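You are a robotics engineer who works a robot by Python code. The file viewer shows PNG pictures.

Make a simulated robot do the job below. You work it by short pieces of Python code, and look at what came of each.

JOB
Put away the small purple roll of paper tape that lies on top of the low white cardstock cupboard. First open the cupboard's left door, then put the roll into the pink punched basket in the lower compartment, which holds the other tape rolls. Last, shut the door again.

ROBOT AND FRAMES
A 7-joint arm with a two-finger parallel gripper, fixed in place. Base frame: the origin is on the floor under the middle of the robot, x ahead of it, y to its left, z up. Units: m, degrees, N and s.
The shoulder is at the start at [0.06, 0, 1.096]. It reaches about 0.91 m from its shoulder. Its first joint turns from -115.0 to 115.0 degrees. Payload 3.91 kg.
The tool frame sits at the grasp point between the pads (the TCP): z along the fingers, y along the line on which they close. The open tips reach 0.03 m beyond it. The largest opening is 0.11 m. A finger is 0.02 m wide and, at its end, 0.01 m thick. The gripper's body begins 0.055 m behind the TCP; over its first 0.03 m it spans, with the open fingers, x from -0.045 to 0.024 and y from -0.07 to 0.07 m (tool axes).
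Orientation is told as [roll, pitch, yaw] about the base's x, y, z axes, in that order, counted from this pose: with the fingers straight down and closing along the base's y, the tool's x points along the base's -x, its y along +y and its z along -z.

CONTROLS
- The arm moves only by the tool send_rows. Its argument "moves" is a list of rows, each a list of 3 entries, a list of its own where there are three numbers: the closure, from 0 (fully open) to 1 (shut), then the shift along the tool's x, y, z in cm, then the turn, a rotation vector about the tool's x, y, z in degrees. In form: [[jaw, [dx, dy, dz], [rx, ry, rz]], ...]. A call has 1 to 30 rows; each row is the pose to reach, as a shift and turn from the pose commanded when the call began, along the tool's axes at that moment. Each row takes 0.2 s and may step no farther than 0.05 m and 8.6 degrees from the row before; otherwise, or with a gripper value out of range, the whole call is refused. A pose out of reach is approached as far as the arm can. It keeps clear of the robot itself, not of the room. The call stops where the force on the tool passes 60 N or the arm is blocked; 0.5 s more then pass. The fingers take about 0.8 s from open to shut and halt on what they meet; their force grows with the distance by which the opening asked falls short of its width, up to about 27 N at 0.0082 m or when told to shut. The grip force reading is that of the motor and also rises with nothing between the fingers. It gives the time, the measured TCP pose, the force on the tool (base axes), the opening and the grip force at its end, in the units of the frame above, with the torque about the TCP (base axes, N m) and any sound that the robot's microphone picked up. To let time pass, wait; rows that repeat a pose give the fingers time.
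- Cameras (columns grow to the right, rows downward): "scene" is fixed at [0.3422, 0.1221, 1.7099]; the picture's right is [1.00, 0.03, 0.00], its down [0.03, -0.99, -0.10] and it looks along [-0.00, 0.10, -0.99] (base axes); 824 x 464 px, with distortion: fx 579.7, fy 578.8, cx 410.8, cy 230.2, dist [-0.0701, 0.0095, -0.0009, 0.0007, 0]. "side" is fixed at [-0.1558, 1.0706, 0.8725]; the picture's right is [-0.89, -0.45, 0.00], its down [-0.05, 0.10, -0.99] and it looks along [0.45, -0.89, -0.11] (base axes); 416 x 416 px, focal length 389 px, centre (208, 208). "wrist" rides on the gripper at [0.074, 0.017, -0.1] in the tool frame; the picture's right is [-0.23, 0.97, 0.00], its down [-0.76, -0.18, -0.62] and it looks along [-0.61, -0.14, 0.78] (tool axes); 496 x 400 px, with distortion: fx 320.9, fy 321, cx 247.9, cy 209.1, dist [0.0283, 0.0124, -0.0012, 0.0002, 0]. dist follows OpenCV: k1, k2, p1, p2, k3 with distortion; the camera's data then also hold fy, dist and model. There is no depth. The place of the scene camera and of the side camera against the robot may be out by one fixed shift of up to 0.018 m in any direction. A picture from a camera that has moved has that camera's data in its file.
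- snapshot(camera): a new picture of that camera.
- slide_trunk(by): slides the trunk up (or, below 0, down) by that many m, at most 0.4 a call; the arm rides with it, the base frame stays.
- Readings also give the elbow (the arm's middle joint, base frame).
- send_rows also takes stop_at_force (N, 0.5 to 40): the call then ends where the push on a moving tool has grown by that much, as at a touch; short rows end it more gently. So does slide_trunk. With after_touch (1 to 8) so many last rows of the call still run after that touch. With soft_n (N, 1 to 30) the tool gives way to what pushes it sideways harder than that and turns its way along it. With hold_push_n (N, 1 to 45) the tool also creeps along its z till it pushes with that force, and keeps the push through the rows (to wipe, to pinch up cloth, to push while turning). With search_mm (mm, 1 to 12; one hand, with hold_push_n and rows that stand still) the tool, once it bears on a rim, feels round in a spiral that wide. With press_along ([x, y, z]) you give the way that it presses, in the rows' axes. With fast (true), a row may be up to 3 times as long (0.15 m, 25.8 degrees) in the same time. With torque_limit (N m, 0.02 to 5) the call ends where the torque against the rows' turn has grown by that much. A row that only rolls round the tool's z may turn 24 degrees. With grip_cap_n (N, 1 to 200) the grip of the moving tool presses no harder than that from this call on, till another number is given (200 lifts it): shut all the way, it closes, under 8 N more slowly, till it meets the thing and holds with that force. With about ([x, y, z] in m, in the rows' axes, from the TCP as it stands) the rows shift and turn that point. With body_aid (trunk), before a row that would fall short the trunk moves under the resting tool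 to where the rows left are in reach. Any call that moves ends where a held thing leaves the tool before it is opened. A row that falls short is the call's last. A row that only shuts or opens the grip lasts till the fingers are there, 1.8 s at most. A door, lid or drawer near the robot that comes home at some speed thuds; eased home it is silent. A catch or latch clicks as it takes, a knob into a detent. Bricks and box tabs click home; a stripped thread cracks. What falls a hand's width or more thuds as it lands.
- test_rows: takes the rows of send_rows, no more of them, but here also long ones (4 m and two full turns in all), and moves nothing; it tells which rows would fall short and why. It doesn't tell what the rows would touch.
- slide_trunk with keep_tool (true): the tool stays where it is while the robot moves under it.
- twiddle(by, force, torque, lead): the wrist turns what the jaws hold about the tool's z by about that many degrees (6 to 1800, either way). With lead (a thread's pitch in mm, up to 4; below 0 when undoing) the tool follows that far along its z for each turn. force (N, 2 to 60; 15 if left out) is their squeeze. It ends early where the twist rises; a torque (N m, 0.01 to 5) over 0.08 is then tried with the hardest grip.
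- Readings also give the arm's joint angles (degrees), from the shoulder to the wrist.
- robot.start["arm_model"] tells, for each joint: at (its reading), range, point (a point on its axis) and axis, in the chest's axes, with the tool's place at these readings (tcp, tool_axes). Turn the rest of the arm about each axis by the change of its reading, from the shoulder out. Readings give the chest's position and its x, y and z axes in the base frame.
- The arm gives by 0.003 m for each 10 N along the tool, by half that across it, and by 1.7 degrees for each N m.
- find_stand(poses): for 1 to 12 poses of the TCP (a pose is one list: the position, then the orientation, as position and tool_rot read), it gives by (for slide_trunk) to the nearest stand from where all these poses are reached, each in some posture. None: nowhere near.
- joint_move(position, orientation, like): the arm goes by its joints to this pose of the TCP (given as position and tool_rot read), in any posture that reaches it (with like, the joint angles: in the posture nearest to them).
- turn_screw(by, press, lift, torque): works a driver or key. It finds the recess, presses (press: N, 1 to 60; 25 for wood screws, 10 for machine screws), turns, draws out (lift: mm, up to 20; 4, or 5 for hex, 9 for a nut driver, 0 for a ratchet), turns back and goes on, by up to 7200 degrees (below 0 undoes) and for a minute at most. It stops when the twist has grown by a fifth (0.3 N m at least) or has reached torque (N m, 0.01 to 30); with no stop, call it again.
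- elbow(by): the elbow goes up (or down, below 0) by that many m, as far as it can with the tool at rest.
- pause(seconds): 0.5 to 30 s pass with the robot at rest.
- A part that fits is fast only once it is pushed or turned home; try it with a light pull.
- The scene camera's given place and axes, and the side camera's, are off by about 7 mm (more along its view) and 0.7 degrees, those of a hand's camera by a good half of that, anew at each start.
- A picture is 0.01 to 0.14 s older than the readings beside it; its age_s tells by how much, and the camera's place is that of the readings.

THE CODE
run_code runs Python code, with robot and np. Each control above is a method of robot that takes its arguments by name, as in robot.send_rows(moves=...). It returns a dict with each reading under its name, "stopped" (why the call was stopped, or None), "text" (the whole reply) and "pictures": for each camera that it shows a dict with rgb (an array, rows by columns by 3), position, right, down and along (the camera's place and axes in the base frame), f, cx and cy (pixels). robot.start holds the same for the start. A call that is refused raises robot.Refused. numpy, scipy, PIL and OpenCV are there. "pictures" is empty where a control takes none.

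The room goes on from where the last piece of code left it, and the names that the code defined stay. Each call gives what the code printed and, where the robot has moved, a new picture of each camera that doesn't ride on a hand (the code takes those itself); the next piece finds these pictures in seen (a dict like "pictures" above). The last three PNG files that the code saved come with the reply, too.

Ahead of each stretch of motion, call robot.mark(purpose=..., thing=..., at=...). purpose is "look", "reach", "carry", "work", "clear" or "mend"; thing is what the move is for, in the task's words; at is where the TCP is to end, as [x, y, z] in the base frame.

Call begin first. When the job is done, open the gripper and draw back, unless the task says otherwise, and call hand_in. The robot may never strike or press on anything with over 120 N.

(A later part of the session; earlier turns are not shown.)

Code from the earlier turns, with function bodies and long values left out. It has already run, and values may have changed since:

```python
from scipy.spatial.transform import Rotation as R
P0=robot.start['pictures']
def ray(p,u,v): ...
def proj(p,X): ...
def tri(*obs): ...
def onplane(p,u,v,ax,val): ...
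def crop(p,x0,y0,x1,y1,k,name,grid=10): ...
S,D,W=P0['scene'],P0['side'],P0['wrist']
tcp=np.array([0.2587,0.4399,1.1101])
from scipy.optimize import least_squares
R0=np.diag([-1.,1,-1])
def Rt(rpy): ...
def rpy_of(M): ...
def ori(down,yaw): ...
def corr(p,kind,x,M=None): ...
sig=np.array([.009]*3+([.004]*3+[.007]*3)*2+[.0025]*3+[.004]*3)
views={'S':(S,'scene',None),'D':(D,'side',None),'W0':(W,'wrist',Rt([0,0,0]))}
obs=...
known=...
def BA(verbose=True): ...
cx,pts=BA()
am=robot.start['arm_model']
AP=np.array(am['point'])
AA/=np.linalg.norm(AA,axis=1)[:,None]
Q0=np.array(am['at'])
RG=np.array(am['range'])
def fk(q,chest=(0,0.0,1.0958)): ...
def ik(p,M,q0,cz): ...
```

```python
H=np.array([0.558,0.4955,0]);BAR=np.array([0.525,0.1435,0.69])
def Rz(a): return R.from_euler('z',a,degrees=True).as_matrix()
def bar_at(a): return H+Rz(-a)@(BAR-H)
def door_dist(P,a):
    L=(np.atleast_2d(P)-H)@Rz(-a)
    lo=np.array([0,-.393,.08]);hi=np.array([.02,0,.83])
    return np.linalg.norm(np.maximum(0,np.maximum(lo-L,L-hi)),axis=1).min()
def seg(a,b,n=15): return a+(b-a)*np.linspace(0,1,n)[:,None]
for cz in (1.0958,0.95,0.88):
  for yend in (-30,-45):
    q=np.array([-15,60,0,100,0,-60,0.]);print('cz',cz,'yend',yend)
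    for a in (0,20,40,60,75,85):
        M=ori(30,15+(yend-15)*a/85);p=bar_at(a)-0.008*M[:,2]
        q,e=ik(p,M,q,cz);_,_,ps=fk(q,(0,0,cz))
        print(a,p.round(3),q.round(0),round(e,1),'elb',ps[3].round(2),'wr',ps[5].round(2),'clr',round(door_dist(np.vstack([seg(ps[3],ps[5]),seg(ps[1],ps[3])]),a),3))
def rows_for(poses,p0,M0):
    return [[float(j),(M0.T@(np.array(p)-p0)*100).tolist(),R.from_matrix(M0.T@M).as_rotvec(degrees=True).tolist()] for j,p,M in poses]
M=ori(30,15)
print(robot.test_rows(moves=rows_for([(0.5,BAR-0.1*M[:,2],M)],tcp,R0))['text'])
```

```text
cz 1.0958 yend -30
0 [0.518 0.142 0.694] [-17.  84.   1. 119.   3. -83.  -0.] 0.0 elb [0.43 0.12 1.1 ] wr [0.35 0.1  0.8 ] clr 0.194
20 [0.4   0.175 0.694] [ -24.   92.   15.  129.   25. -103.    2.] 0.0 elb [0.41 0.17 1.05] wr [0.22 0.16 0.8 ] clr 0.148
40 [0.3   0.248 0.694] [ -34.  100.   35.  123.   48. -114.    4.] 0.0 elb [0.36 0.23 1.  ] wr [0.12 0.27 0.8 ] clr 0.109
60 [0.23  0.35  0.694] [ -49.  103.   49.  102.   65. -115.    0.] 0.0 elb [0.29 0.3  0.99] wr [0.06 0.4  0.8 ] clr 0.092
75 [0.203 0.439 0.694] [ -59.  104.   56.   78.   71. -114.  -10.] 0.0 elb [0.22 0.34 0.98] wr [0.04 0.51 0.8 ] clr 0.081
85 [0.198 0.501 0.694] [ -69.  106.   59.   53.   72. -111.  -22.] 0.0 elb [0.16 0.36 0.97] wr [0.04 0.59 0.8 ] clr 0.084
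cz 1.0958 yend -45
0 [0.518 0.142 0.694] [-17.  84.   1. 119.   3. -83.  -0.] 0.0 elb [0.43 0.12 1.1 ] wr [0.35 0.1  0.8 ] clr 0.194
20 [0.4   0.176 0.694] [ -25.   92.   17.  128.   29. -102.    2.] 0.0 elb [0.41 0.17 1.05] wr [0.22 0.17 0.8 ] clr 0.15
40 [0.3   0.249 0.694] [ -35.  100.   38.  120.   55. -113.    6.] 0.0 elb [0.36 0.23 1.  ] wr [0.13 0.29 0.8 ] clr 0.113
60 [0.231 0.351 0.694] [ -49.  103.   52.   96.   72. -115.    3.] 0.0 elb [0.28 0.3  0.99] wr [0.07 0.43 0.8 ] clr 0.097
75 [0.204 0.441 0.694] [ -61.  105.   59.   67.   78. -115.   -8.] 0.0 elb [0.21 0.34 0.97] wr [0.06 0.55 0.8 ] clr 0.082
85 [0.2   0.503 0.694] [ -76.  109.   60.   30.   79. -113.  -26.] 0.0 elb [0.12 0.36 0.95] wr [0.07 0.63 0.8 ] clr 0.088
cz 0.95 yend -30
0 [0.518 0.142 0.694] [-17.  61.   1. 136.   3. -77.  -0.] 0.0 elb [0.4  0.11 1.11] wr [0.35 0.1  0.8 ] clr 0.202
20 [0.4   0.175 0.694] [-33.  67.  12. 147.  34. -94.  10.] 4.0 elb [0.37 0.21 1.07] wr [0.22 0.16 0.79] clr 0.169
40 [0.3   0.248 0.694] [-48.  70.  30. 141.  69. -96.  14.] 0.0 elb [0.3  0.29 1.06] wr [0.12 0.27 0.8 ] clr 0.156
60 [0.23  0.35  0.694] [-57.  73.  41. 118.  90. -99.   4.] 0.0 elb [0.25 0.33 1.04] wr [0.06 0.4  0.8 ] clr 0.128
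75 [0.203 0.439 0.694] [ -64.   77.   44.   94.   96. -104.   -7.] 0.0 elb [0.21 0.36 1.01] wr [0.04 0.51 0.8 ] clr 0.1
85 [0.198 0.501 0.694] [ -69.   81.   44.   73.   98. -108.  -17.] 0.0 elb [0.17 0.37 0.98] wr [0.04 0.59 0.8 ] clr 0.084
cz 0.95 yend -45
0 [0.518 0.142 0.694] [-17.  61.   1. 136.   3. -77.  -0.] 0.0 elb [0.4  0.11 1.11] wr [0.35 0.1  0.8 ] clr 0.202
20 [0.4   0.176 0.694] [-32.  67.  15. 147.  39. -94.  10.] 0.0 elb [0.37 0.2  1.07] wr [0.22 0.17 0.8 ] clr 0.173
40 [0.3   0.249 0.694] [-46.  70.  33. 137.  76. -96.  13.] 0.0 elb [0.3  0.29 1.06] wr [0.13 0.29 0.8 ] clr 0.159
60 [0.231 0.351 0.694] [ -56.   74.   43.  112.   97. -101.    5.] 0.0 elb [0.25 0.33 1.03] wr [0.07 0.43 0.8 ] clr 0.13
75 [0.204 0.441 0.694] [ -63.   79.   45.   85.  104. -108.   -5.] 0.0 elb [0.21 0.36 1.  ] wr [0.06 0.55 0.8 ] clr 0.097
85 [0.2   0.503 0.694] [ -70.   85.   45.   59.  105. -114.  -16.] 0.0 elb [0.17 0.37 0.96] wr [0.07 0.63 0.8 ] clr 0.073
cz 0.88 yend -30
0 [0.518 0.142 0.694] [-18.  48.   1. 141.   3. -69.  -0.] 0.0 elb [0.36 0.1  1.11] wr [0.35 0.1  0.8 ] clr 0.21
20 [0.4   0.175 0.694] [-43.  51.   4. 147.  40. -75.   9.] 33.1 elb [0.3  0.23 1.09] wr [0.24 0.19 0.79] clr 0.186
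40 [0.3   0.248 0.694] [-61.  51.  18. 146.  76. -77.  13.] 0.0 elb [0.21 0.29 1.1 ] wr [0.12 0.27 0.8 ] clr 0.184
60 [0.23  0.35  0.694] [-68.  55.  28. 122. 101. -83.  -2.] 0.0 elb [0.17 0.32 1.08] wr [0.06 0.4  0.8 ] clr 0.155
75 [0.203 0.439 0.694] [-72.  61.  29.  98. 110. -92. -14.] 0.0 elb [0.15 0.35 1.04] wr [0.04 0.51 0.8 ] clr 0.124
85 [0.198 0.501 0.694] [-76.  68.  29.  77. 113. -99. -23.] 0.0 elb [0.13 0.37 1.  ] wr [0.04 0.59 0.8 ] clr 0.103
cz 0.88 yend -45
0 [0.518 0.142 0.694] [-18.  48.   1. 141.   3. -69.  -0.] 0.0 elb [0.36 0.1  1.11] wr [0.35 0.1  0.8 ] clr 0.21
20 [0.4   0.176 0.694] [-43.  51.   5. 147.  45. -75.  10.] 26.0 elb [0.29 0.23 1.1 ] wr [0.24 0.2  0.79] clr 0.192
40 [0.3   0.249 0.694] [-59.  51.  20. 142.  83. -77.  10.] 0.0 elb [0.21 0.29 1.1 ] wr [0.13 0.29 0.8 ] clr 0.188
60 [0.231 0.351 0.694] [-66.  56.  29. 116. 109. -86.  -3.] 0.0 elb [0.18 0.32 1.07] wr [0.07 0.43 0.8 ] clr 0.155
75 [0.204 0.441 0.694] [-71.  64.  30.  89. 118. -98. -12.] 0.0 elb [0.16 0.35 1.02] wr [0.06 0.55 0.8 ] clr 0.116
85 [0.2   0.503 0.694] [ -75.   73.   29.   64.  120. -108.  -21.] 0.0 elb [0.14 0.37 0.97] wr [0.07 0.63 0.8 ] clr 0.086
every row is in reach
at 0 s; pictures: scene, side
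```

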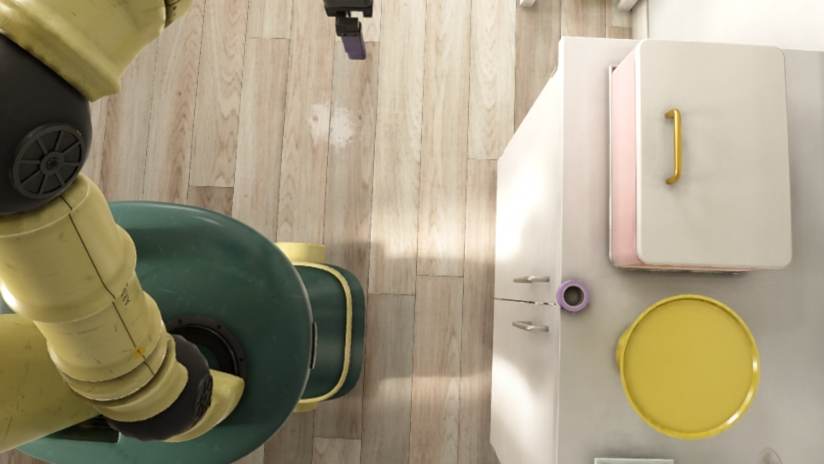

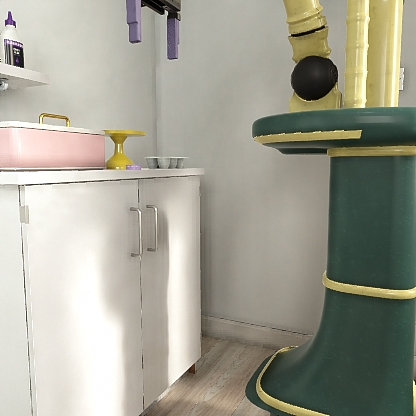

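```python
BAR=np.array([0.525,0.1435,0.705])
for cz in (1.0958,):
  for pit in (50,55):
    q=np.array([-15,60,0,100,0,-60,0.]);print('cz',cz,'pit',pit)
    for a in (0,20,40,60,75,85):
        M=ori(pit,-a);p=bar_at(a)-0.008*M[:,2]
        q,e=ik(p,M,q,cz);_,_,ps=fk(q,(0,0,cz))
        print(a,p.round(3),q.round(0),round(e,1),'elb',ps[3].round(2),'wr',ps[5].round(2),'clr',round(door_dist(np.vstack([seg(ps[3],ps[5]),seg(ps[1],ps[3])]),a),3))
from scipy.interpolate import PchipInterpolator, CubicSpline
from scipy.spatial.transform import RotationSpline
cmd={'p':tcp.copy(),'M':R0.copy(),'j':0.0,'pit':90.,'yaw':0.}
def ease(n,ramp=0.3):
    t=np.linspace(0,1,2001);v=np.minimum(1,np.minimum(t,1-t)/ramp);v=0.5-0.5*np.cos(np.pi*v)+0.08
    s=np.concatenate([[0],np.cumsum((v[1:]+v[:-1])/2)]);s/=s[-1]
    return np.interp(np.arange(1,n+1)/n,t,s)
def path(wps,step=0.04,dstep=7.,start=None):
    # wps: (jaw,[x,y,z],pitch,yaw)
    c=start or cmd
    A=np.array([[c['j'],*c['p'],c['pit'],c['yaw']]]+[[j,*p,a,b] for j,p,a,b in wps],float)
    cost=lambda d:np.maximum(np.linalg.norm(d[:,1:4],axis=1)/step,np.linalg.norm(d[:,4:],axis=1)/dstep)
    u=np.concatenate([[0],np.cumsum(cost(np.diff(A,axis=0))+1e-6)])
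    F=PchipInterpolator(u,A)(np.linspace(0,u[-1],1000))
    s=np.concatenate([[0],np.cumsum(cost(np.diff(F,axis=0))+1e-9)])
    n=2
    while np.diff(np.concatenate([[0],ease(n)])).max()*s[-1]>1: n+=1
    G=np.stack([np.interp(ease(n)*s[-1],s,F[:,i]) for i in range(6)],1)
    return G
def to_poses(G): return [(float(np.clip(g[0],0,1)),g[1:4],ori(g[4],g[5])) for g in G]
def show(r):
    print({k:r.get(k) for k in('stopped','time_s','position','tool_rot','wrist_force','torque','width','finger_force','joint angles','elbow','chest position')})
def test(G): return robot.test_rows(moves=rows_for(to_poses(G),cmd['p'],cmd['M']))['text']
def run(G,**kw):
    global last
    r=robot.send_rows(moves=rows_for(to_poses(G),cmd['p'],cmd['M']),**kw);last=r
    g=G[-1];cmd.update(p=np.array(g[1:4]),M=ori(g[4],g[5]),j=g[0],pit=g[4],yaw=g[5])
    print(r['text']);print('err mm',((np.array(r['position'])-cmd['p'])*1000).round(1))
    return r
M=ori(52,0);GP=BAR-0.008*M[:,2];PRE=GP-0.08*M[:,2]
G=path([(0.55,PRE,52,0)]);print(len(G),test(G))
T=np.array([[.55,*PRE,52,0]]+[[.55,*(bar_at(a)-0.008*ori(52,-a)[:,2]),52,-a] for a in np.linspace(0,85,18)]+[[.55,*(bar_at(85)-0.06*ori(52,-85)[:,2]),52,-85]])
print(test(T))
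```

```text
cz 1.0958 pit 50
0 [0.52  0.144 0.711] [-21.  72.   3. 119.  21. -51.   2.] 0.0 elb [0.42 0.14 1.18] wr [0.39 0.14 0.87] clr 0.174
20 [0.402 0.178 0.711] [-33.  74.  12. 127.  51. -62.  13.] 0.0 elb [0.38 0.22 1.17] wr [0.28 0.22 0.87] clr 0.174
40 [0.303 0.25  0.711] [-43.  78.  27. 118.  83. -67.  15.] 0.0 elb [0.33 0.28 1.15] wr [0.2  0.34 0.87] clr 0.169
60 [0.234 0.353 0.711] [-50.  84.  39.  95. 107. -77.  13.] 0.0 elb [0.29 0.31 1.11] wr [0.17 0.47 0.87] clr 0.156
75 [0.208 0.441 0.711] [-57.  90.  44.  68. 118. -87.   9.] 0.0 elb [0.25 0.34 1.07] wr [0.17 0.57 0.87] clr 0.137
85 [0.204 0.503 0.711] [-65.  98.  47.  38. 123. -98.   2.] 0.0 elb [0.19 0.36 1.02] wr [0.19 0.63 0.87] clr 0.114
cz 1.0958 pit 55
0 [0.52  0.144 0.712] [-21.  70.   2. 118.  20. -43.   2.] 0.0 elb [0.41 0.14 1.19] wr [0.4  0.14 0.88] clr 0.163
20 [0.402 0.178 0.712] [-34.  72.   9. 127.  49. -53.  13.] 0.0 elb [0.37 0.22 1.18] wr [0.29 0.22 0.88] clr 0.163
40 [0.303 0.25  0.712] [-44.  74.  23. 120.  82. -58.  16.] 0.0 elb [0.33 0.28 1.17] wr [0.21 0.33 0.88] clr 0.163
60 [0.234 0.352 0.712] [-50.  80.  36.  99. 107. -69.  13.] 0.0 elb [0.29 0.31 1.13] wr [0.18 0.45 0.88] clr 0.155
75 [0.208 0.441 0.712] [-56.  87.  41.  74. 120. -79.  10.] 0.0 elb [0.26 0.34 1.09] wr [0.18 0.55 0.88] clr 0.141
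85 [0.204 0.502 0.712] [-62.  94.  44.  49. 126. -89.   6.] 0.0 elb [0.22 0.35 1.04] wr [0.19 0.62 0.88] clr 0.124
18 every row is in reach
every row is in reach
at 0 s; pictures: scene, side
```

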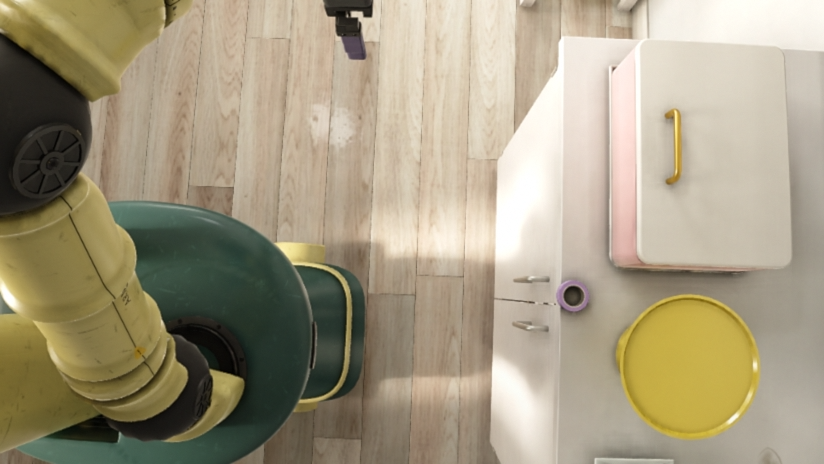

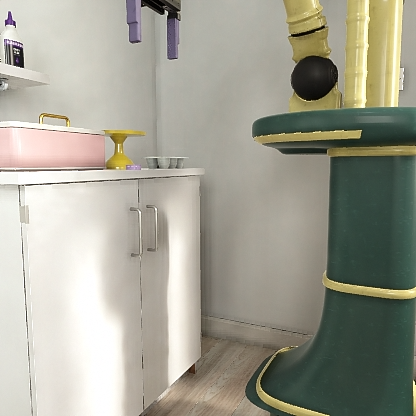

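```python
robot.mark(purpose='reach',thing="cupboard's left door handle",at=GP.round(4).tolist())
r=run(G)
def snap(name,k=2):
    r=robot.snapshot(camera='wrist');p=r['pictures']['wrist']
    views[name]=(p,'wrist',Rt(last['tool_rot']))
    crop(p,0,0,496,400,k,name+'.png',grid=20);return p
W1=snap('W1')
S1=robot.snapshot(camera='scene')['pictures']['scene'];D1=robot.snapshot(camera='side')['pictures']['side']
crop(D1,110,130,230,270,8,'b.png')
c=corr(W1,'wrist',cx,views['W1'][2])
for n in('Ltb','Ltc','Lbb','Rtb'):print(n,proj(c,pts[n]))
```

```text
time_s: 4.0
position: [0.4721, 0.1436, 0.7736]
tool_rot: [-0.1, -37.8, 0.3]
wrist_force: [0.0, 0.4, 0.5]
torque: [0.01, -0.02, -0.01]
width: 0.0501
finger_force: 0.1
joint angles: [-53.6, 68.2, -29.4, 132.7, 0.3, -45.3, 48.0]
elbow: [0.2981, 0.2891, 1.2093]
joints allow a turn about the tool's z of: [250.0, -140.0]
trunk travel left (down, up): [-0.681, 0.309]
chest position: [0.0002, 0.0013, 1.0958]
chest axes: [[1.0, -0.0002, -0.0002], [0.0002, 1.0, -0.0002], [0.0002, 0.0002, 1.0]]
err mm [ 1.3  0.1 -0.7]
Ltb [[267.60828354 185.0935801 ]]
Ltc [[259.40251135 169.92553958]]
Lbb [[239.93317254  15.4484292 ]]
Rtb [[152.78324897 207.39319957]]
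at 4 s; pictures: scene, side, W1.png, b.png
```

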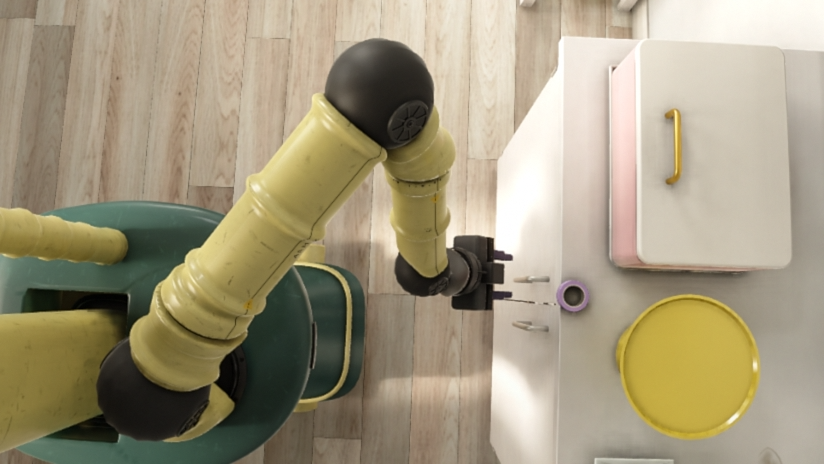

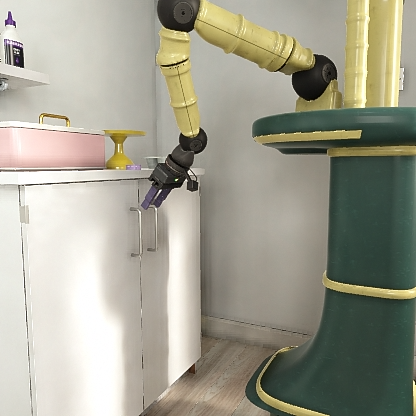

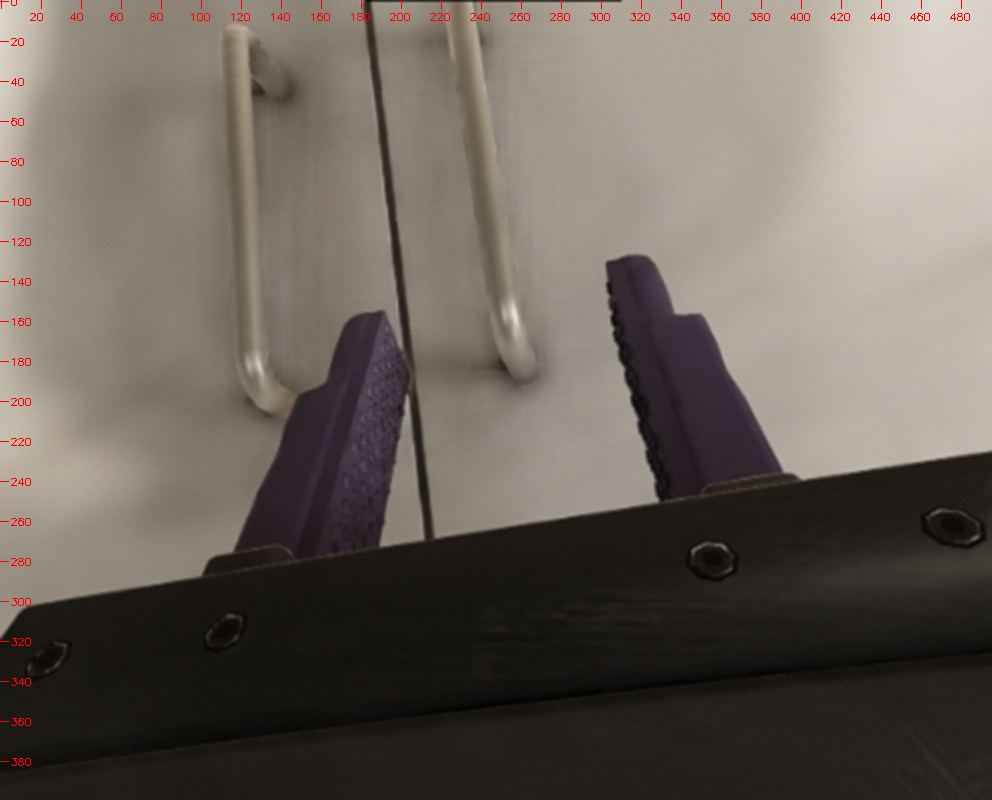

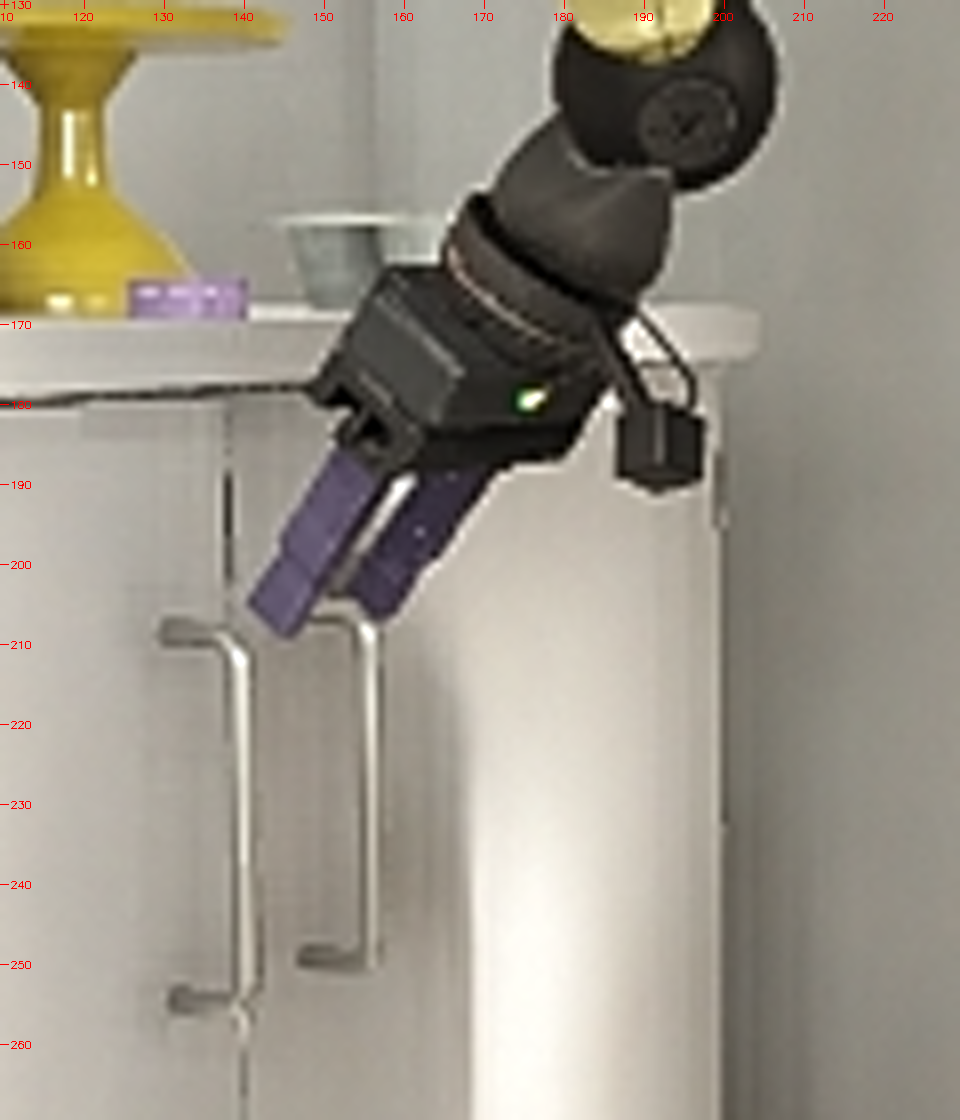

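```python
t1=np.array(last['position']);M1=Rt(last['tool_rot'])
obs['Ltb'].append(('W1',261.5,184));obs['Rbb'].append(('W1',139.5,43));obs['Ltc'].append(('W1',255.8,168))
known+=[(t1+M1@[0,.03,.03],'D',143.3,207),(t1+M1@[0,-.03,.03],'D',155.3,205),(t1+M1@[.009,.025,.03],'W1',303,130.5),(t1+M1@[.009,-.025,.03],'W1',191.5,155)]
cx,pts=BA()
c=corr(S,'scene',cx)
print(proj(c,[t1+M1@[-.009,.03,.03],t1+M1@[-.009,-.03,.03]]))
crop(S1,450,225,560,320,9,'a.png')
```

```text
cost 9.345310241631177 [-1.2 -0.7  0.2 -0.2  0.2  1.1 -0.2  0.1  0.5 -0.1 -0.5 -0.8  0.6  0.
  0.5 -0.  -0.3 -0.6  0.1 -0.3  0.8]
Ltb [0.5606 0.1402 0.7388]
Lbb [0.5602 0.1412 0.6001]
Ltc [0.5287 0.1409 0.7389]
Lbc [0.5279 0.1402 0.6009]
Rtb [0.5604 0.0581 0.739 ]
Rbb [0.5611 0.059  0.6   ]
roll [0.5675 0.1144 0.8689]
topc [0.5529 0.5173 0.8554]
ht [0.5611 0.495  0.7835]
hb [0.5619 0.4954 0.7428]
seamb [0.5644 0.0976 0.0723]
[[512.86403846 257.8552892 ]
 [512.33180381 294.068711  ]]
at 4 s; pictures: a.png
```

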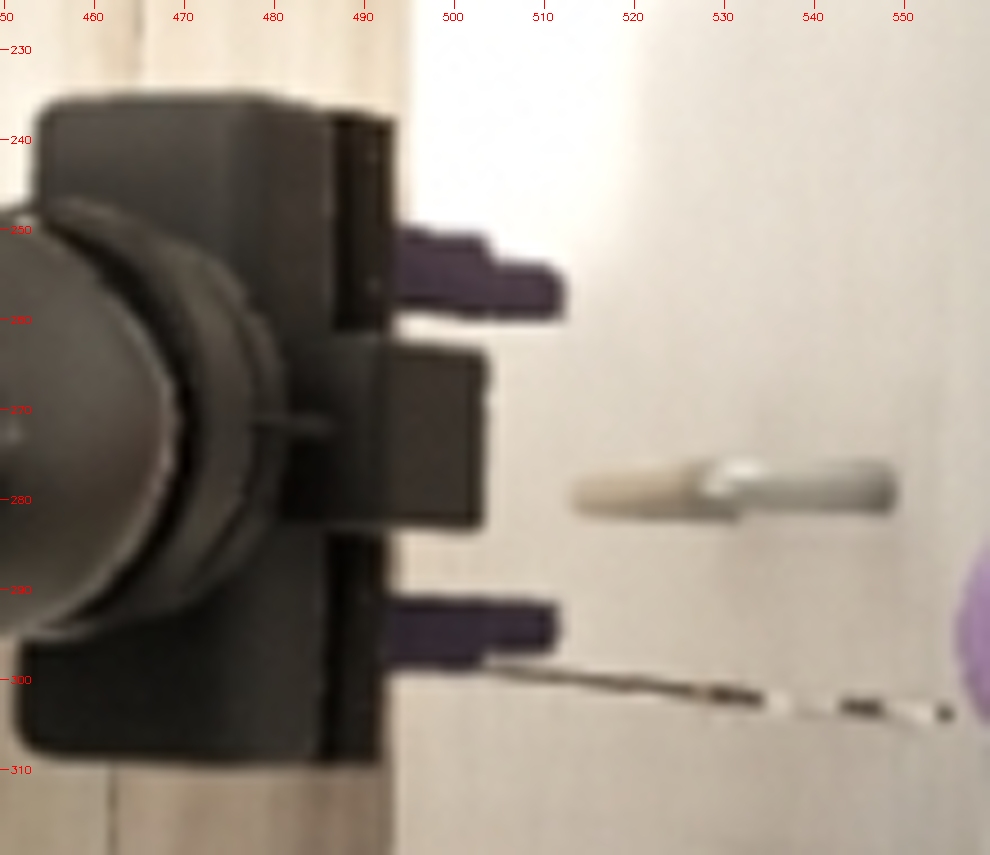

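```python
known+=[(t1+M1@[-.009,.03,.03],'S',512.4,257),(t1+M1@[-.009,-.03,.03],'S',511.8,294)]
cx,pts=BA(False);print(pts['Ltc'],pts['Lbc'],pts['Ltb'],pts['ht'],pts['hb'],pts['roll'])
BAR=np.array([0.5285,0.1402,0.703]);H=np.array([0.5615,0.495,0])
M=ori(52,0);GP=BAR-0.008*M[:,2]
robot.mark(purpose='reach',thing="cupboard's left door handle",at=GP.round(4).tolist())
G=path([(0.68,GP,52,0)],step=0.025)
G=np.vstack([G,[1,*GP,52,0]])
r=run(G)
W2=snap('W2')
crop(robot.snapshot(camera='side')['pictures']['side'],100,150,200,270,8,'b.png')
```

```text
[0.52948018 0.1407183  0.7386065 ] [0.52874723 0.13967243 0.60051883] [0.5612688  0.14002589 0.73858703] [0.56153573 0.49501108 0.78344338] [0.5623537  0.49535866 0.74271506] [0.56830387 0.11407701 0.86877676]
time_s: 5.9
position: [0.5227, 0.1398, 0.7095]
tool_rot: [-0.1, -37.8, 0.1]
wrist_force: [-0.2, 2.0, -0.5]
torque: [0.08, -0.01, 0.04]
width: 0.0099
finger_force: 27.1
joint angles: [-48.4, 77.7, -28.7, 118.3, -0.9, -41.6, 49.4]
elbow: [0.3307, 0.2765, 1.1479]
joints allow a turn about the tool's z of: [250.0, -100.0]
trunk travel left (down, up): [-0.681, 0.309]
chest position: [0.0003, 0.0002, 1.0945]
chest axes: [[1.0, -0.0002, -0.0002], [0.0002, 1.0, -0.0003], [0.0002, 0.0003, 1.0]]
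err mm [-0.9 -0.4  0.2]
at 6 s; pictures: scene, side, W2.png, b.png
```

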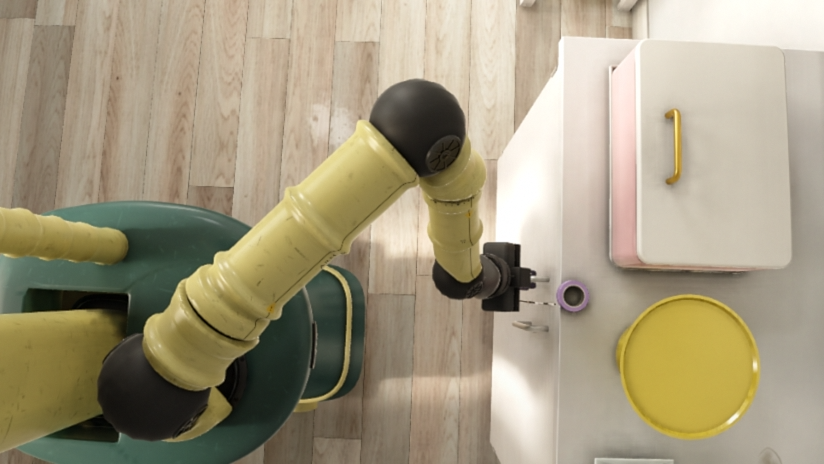

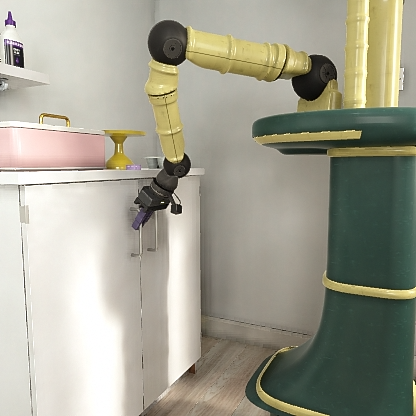

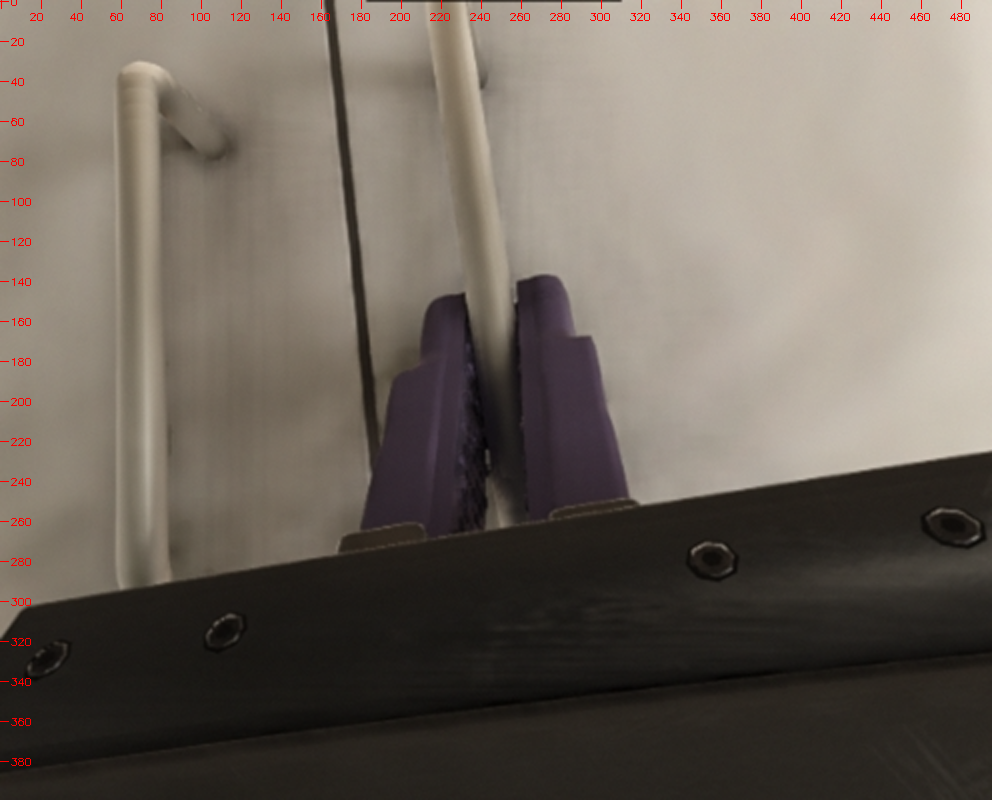

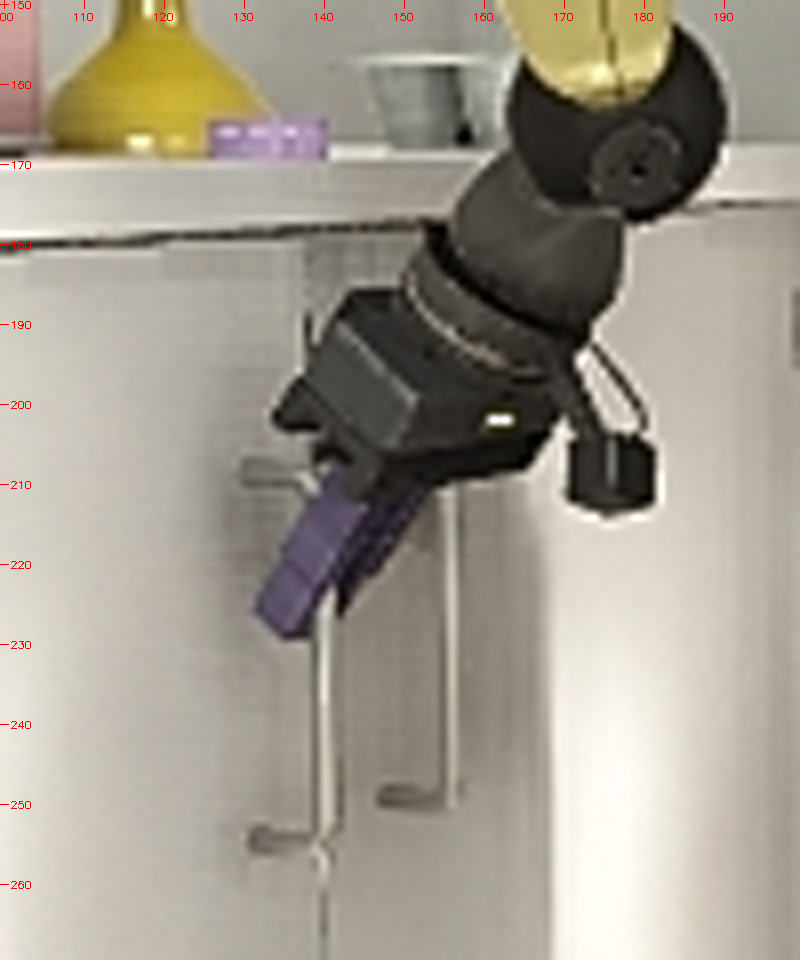

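```python
def arc(a0,a1,n,j=1,P=None,ramp=0.3):
    P=GP if P is None else P
    return np.array([[j,*(H+Rz(-a)@(P-H)),52,-a] for a in a0+(a1-a0)*ease(n,ramp)])
print(test(arc(0,82,28)))
robot.mark(purpose='work',thing="cupboard's left door",at=arc(0,82,2)[-1,1:4].round(4).tolist())
G=arc(0,40,16)
r=run(G,soft_n=10)
W3=snap('W3')
```

```text
every row is in reach
time_s: 9.4
position: [0.3035, 0.2481, 0.7077]
tool_rot: [0.0, -37.9, -40.1]
wrist_force: [3.9, 3.2, 1.1]
torque: [-0.01, 0.03, 0.07]
width: 0.01
finger_force: 26.7
joint angles: [-101.5, 84.4, -39.9, 119.0, 62.7, 11.8, 62.7]
elbow: [0.0048, 0.3859, 1.104]
joints allow a turn about the tool's z of: [40.0, -360.0]
trunk travel left (down, up): [-0.681, 0.309]
chest position: [0.0002, 0.0003, 1.0946]
chest axes: [[1.0, -0.0002, -0.0001], [0.0002, 1.0, -0.0004], [0.0001, 0.0004, 1.0]]
err mm [-0.9  0.5 -1.6]
at 9 s; pictures: scene, side, W3.png
```

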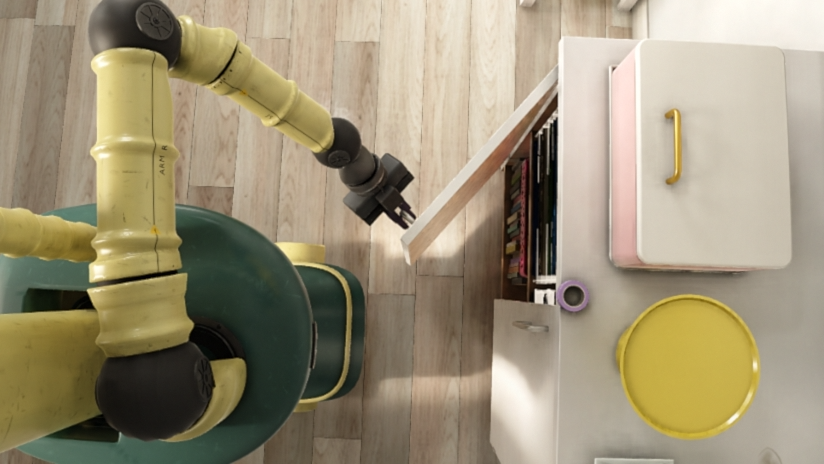

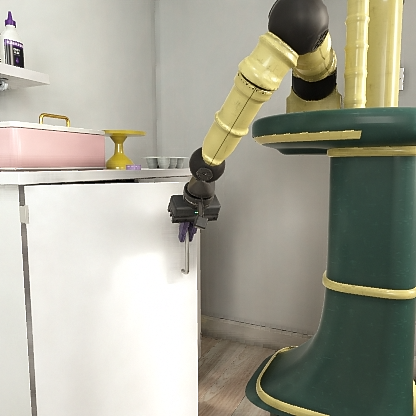

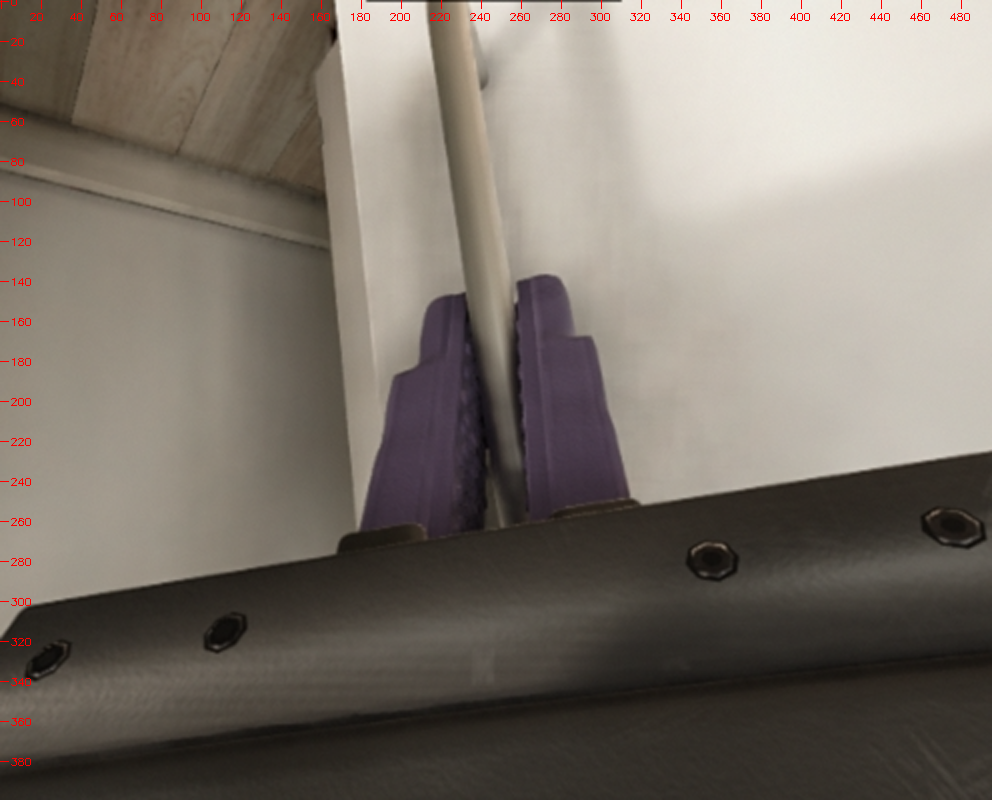

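```python
for ae in (78,82,85):
    G=arc(40,ae,14)
    T=np.vstack([G,[.65,*(G[-1,1:4]-0.05*ori(52,-ae)[:,2]),52,-ae]])
    print(ae,test(T))
q=np.array(last['joint angles'])
for g in arc(40,82,14):
    q,e=ik(g[1:4],ori(g[4],g[5]),q,1.095);_,_,ps=fk(q)
    print(round(g[5]),q.round(0),round(e,1),ps[3].round(2),round(door_dist(np.vstack([seg(ps[3],ps[5]),seg(ps[1],ps[3])]),-g[5]),3))
crop(seen['scene'],480,100,580,320,5,'a.png')
```

```text
78 every row is in reach
82 every row is in reach
85 every row is in reach
-40 [-102.   85.  -41.  119.   63.   13.   64.] 0.0 [0.   0.39 1.1 ] 0.169
-42 [-105.   86.  -43.  118.   62.   17.   67.] 0.0 [-0.01  0.38  1.09] 0.169
-45 [-108.   88.  -46.  115.   60.   24.   74.] 0.0 [-0.04  0.38  1.08] 0.169
-49 [-111.   90.  -49.  111.   57.   33.   82.] 0.0 [-0.05  0.37  1.07] 0.169
-53 [-112.   90.  -50.  106.   52.   39.   91.] 0.0 [-0.06  0.37  1.07] 0.169
-57 [-112.   90.  -51.  101.   49.   46.   99.] 0.0 [-0.06  0.37  1.07] 0.169
-61 [-112.   91.  -52.   95.   47.   53.  106.] 0.0 [-0.06  0.37  1.06] 0.169
-65 [-111.   92.  -53.   89.   46.   59.  112.] 0.0 [-0.05  0.37  1.06] 0.169
-69 [-109.   93.  -54.   82.   46.   66.  118.] 0.0 [-0.04  0.38  1.05] 0.169
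-73 [-107.   94.  -55.   74.   46.   72.  124.] 0.0 [-0.02  0.38  1.05] 0.162
-77 [-104.   95.  -55.   65.   46.   78.  131.] 0.0 [-0.    0.38  1.04] 0.152
-80 [-101.   96.  -56.   58.   46.   83.  135.] 0.0 [0.02 0.38 1.03] 0.143
-82 [-99.  97. -56.  54.  46.  85. 138.] 0.0 [0.03 0.38 1.03] 0.138
-82 [-99.  97. -56.  53.  46.  86. 139.] 0.0 [0.03 0.38 1.03] 0.136
at 9 s; pictures: scene, side, a.png
```

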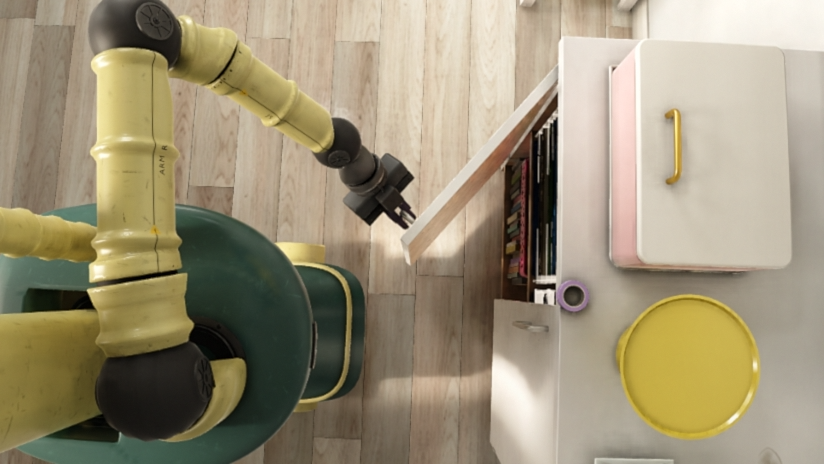

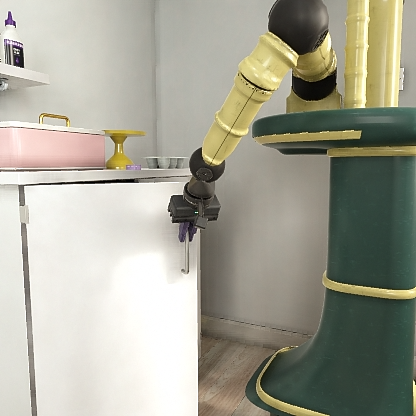

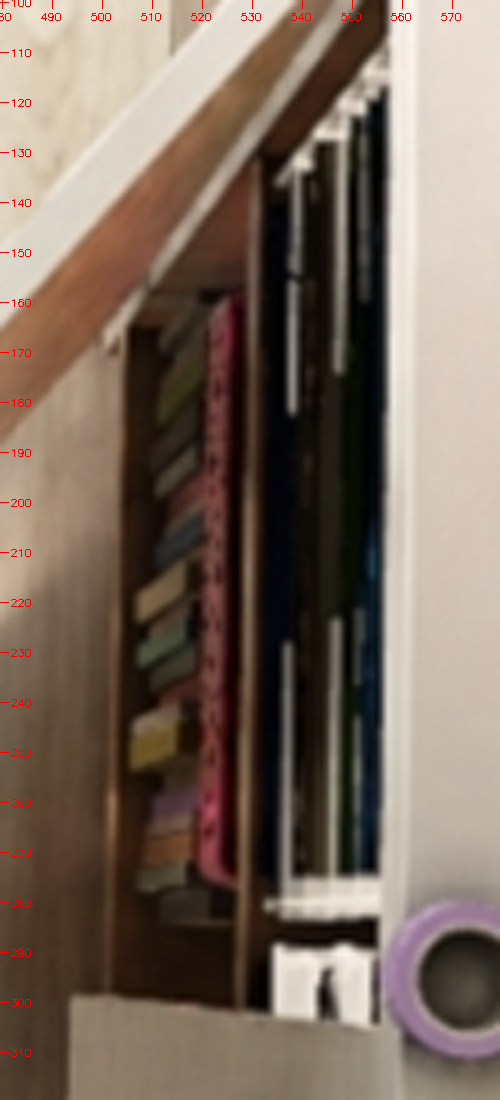

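```python
H=np.array([0.5623,0.495,0])
G=arc(40,85,15)
robot.mark(purpose='work',thing="cupboard's left door",at=G[-1,1:4].round(4).tolist())
r=run(G,soft_n=10)
W4=snap('W4')
S4=robot.snapshot(camera='scene')['pictures']['scene']
def bright(p,g=0.55):
    q=dict(p);q['rgb']=(255*(p['rgb']/255.)**g).astype(np.uint8);return q
crop(bright(S4),480,100,580,320,5,'a.png')
```

```text
time_s: 11.4
position: [0.2757, 0.2821, 0.7092]
tool_rot: [0.0, -38.1, -47.2]
wrist_force: [0.5, 1.5, 1.8]
torque: [0.02, 0.1, -0.08]
width: 0.01
finger_force: 26.9
joint angles: [-106.5, 86.0, -42.9, 112.3, 47.5, 24.7, 87.2]
elbow: [-0.0283, 0.3783, 1.0988]
out of reach, approached as far as the arm can: row 5 (row 5: the arm would meet the robot's body; short by 0.021 m and 3.0 degrees)
joints allow a turn about the tool's z of: [0.0, -360.0]
trunk travel left (down, up): [-0.683, 0.307]
chest position: [-0.002, -0.0005, 1.0973]
chest axes: [[1.0, 0.0006, 0.0002], [-0.0006, 1.0, -0.0004], [-0.0002, 0.0004, 1.0]]
stops so far: 1
stopped in row 5: the arm was blocked (hand on something outside); the commanded pose is now the measured one
err mm [ 7.020e+01 -2.206e+02 -1.000e-01]
at 11 s; pictures: scene, side, W4.png, a.png
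```

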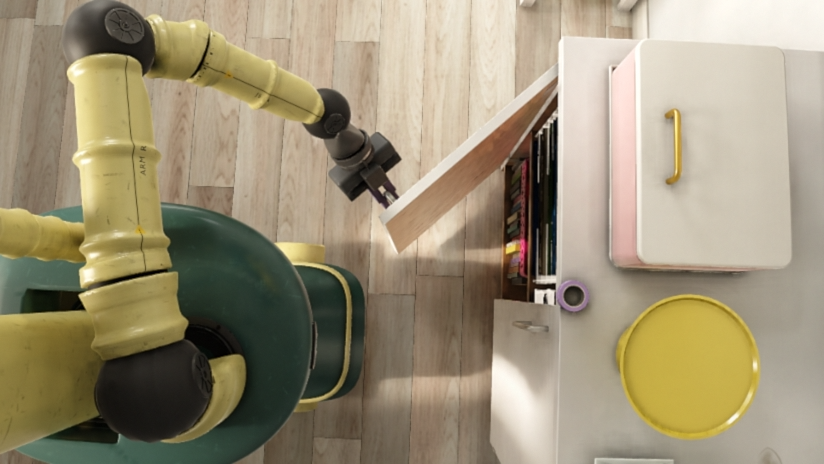

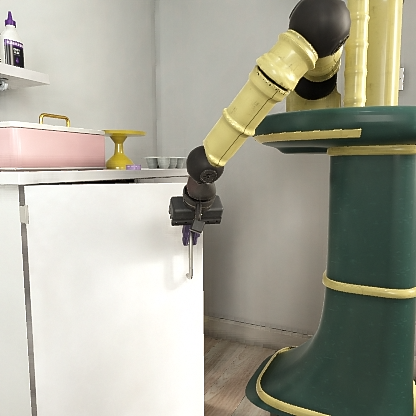

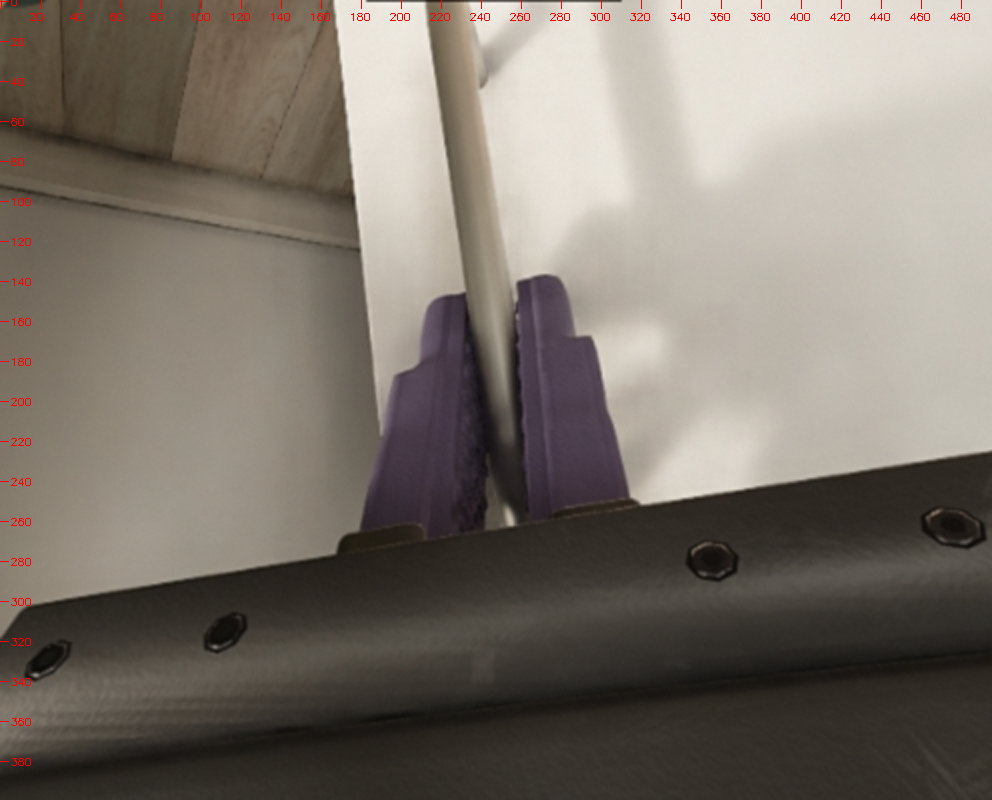

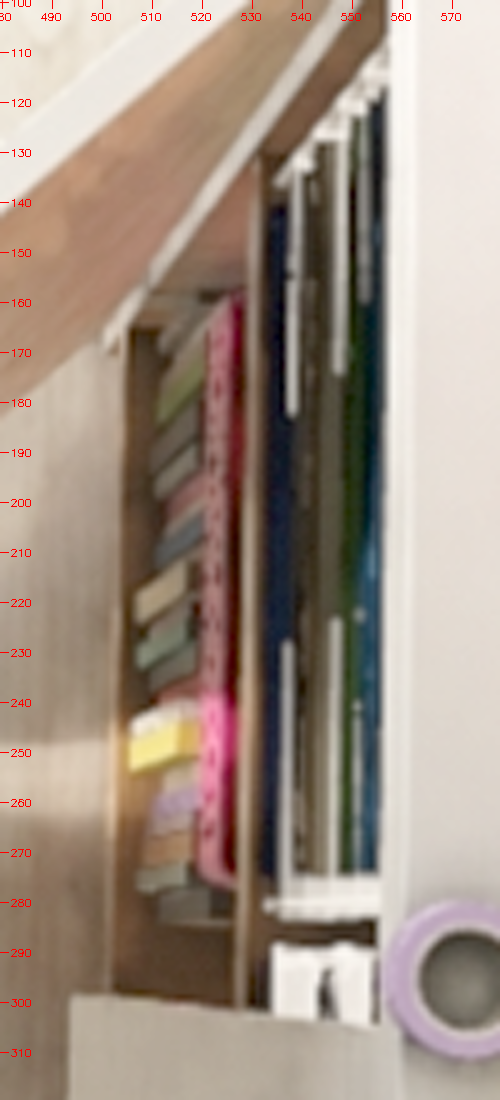

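```python
def sync(r=None):
    r=r or last;t=r['tool_rot']
    cmd.update(p=np.array(r['position']),M=Rt(t),pit=90+t[1],yaw=t[2])
sync()
for p in([0.5227,0.1398],[0.3035,0.2481],[0.2757,0.2821]):
    d=np.array(p)-H[:2];d0=(GP-H)[:2];print(np.linalg.norm(d),np.linalg.norm(d0),np.degrees(np.arctan2(d0[1],d0[0])-np.arctan2(d[1],d[0])))
G=arc(47.2,85,14)
print(test(G))
print(test(np.vstack([G,[.65,*(G[-1,1:4]-0.05*ori(52,-85)[:,2]),52,-85]])))
```

```text
0.35740061555626895 0.35690711428212935 0.1324411691055508
0.3576828902813217 0.35690711428212935 40.11902566083555
0.35702376671588687 0.35690711428212935 47.16429842115661
every row is in reach
every row is in reach
at 11 s; pictures: scene, side
```

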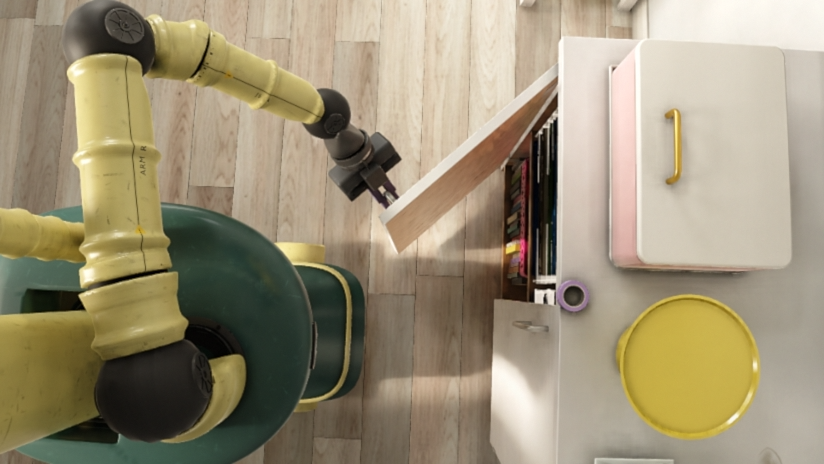

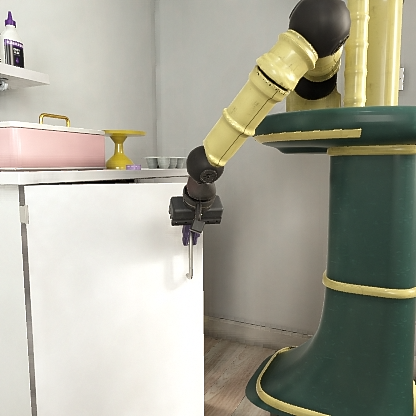

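```python
robot.mark(purpose='mend',thing="cupboard's left door",at=last['position'])
last=robot.elbow(by=0.045);print(last['text'])
G=arc(47.2,85,14)
t=test(G);print(t)
if last['stopped'] is None and np.linalg.norm(last['wrist_force'])<10 and np.linalg.norm(np.array(last['position'])-cmd['p'])<0.004 and t.startswith('every'):
    robot.mark(purpose='work',thing="cupboard's left door",at=G[-1,1:4].round(4).tolist())
    r=run(G)
W4=snap('W4')
S4=robot.snapshot(camera='scene')['pictures']['scene']
crop(bright(S4),480,100,580,320,5,'a.png')
```

```text
time_s: 12.6
position: [0.2765, 0.2818, 0.7093]
tool_rot: [0.0, -38.1, -47.0]
wrist_force: [-0.5, -0.3, 1.0]
torque: [0.03, 0.03, -0.04]
width: 0.01
finger_force: 27.1
joint angles: [-106.0, 85.9, -42.1, 112.1, 46.0, 23.9, 88.5]
elbow: [-0.0222, 0.3832, 1.1002]
trunk travel left (down, up): [-0.683, 0.307]
chest position: [-0.0003, -0.0005, 1.1003]
chest axes: [[1.0, 0.0001, -0.0001], [-0.0001, 1.0, -0.0001], [0.0001, 0.0001, 1.0]]
stops so far: 1
every row is in reach
time_s: 14.9
position: [0.2597, 0.3067, 0.7086]
tool_rot: [0.0, -38.3, -52.3]
wrist_force: [-2.0, -1.3, 0.0]
torque: [0.04, 0.1, -0.08]
width: 0.01
finger_force: 26.5
joint angles: [-108.0, 87.4, -44.2, 106.2, 43.6, 33.5, 97.5]
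elbow: [-0.0351, 0.378, 1.0943]
joints allow a turn about the tool's z of: [0.0, -360.0]
the upper arm leant on something, up to 48 N
trunk travel left (down, up): [-0.689, 0.301]
chest position: [-0.0007, 0.0011, 1.104]
chest axes: [[1.0, 0.0002, 0.0], [-0.0002, 1.0, -0.0001], [0.0, 0.0001, 1.0]]
hardest press of base, trunk or arm so far: 46 N
stops so far: 2
stopped in row 5: the arm was blocked (upper arm on the robot's body); the commanded pose is now the measured one
err mm [  54.2 -196.    -0.7]
at 15 s; hardest press of base, trunk or arm so far: 46 N; pictures: scene, side, W4.png, a.png
```

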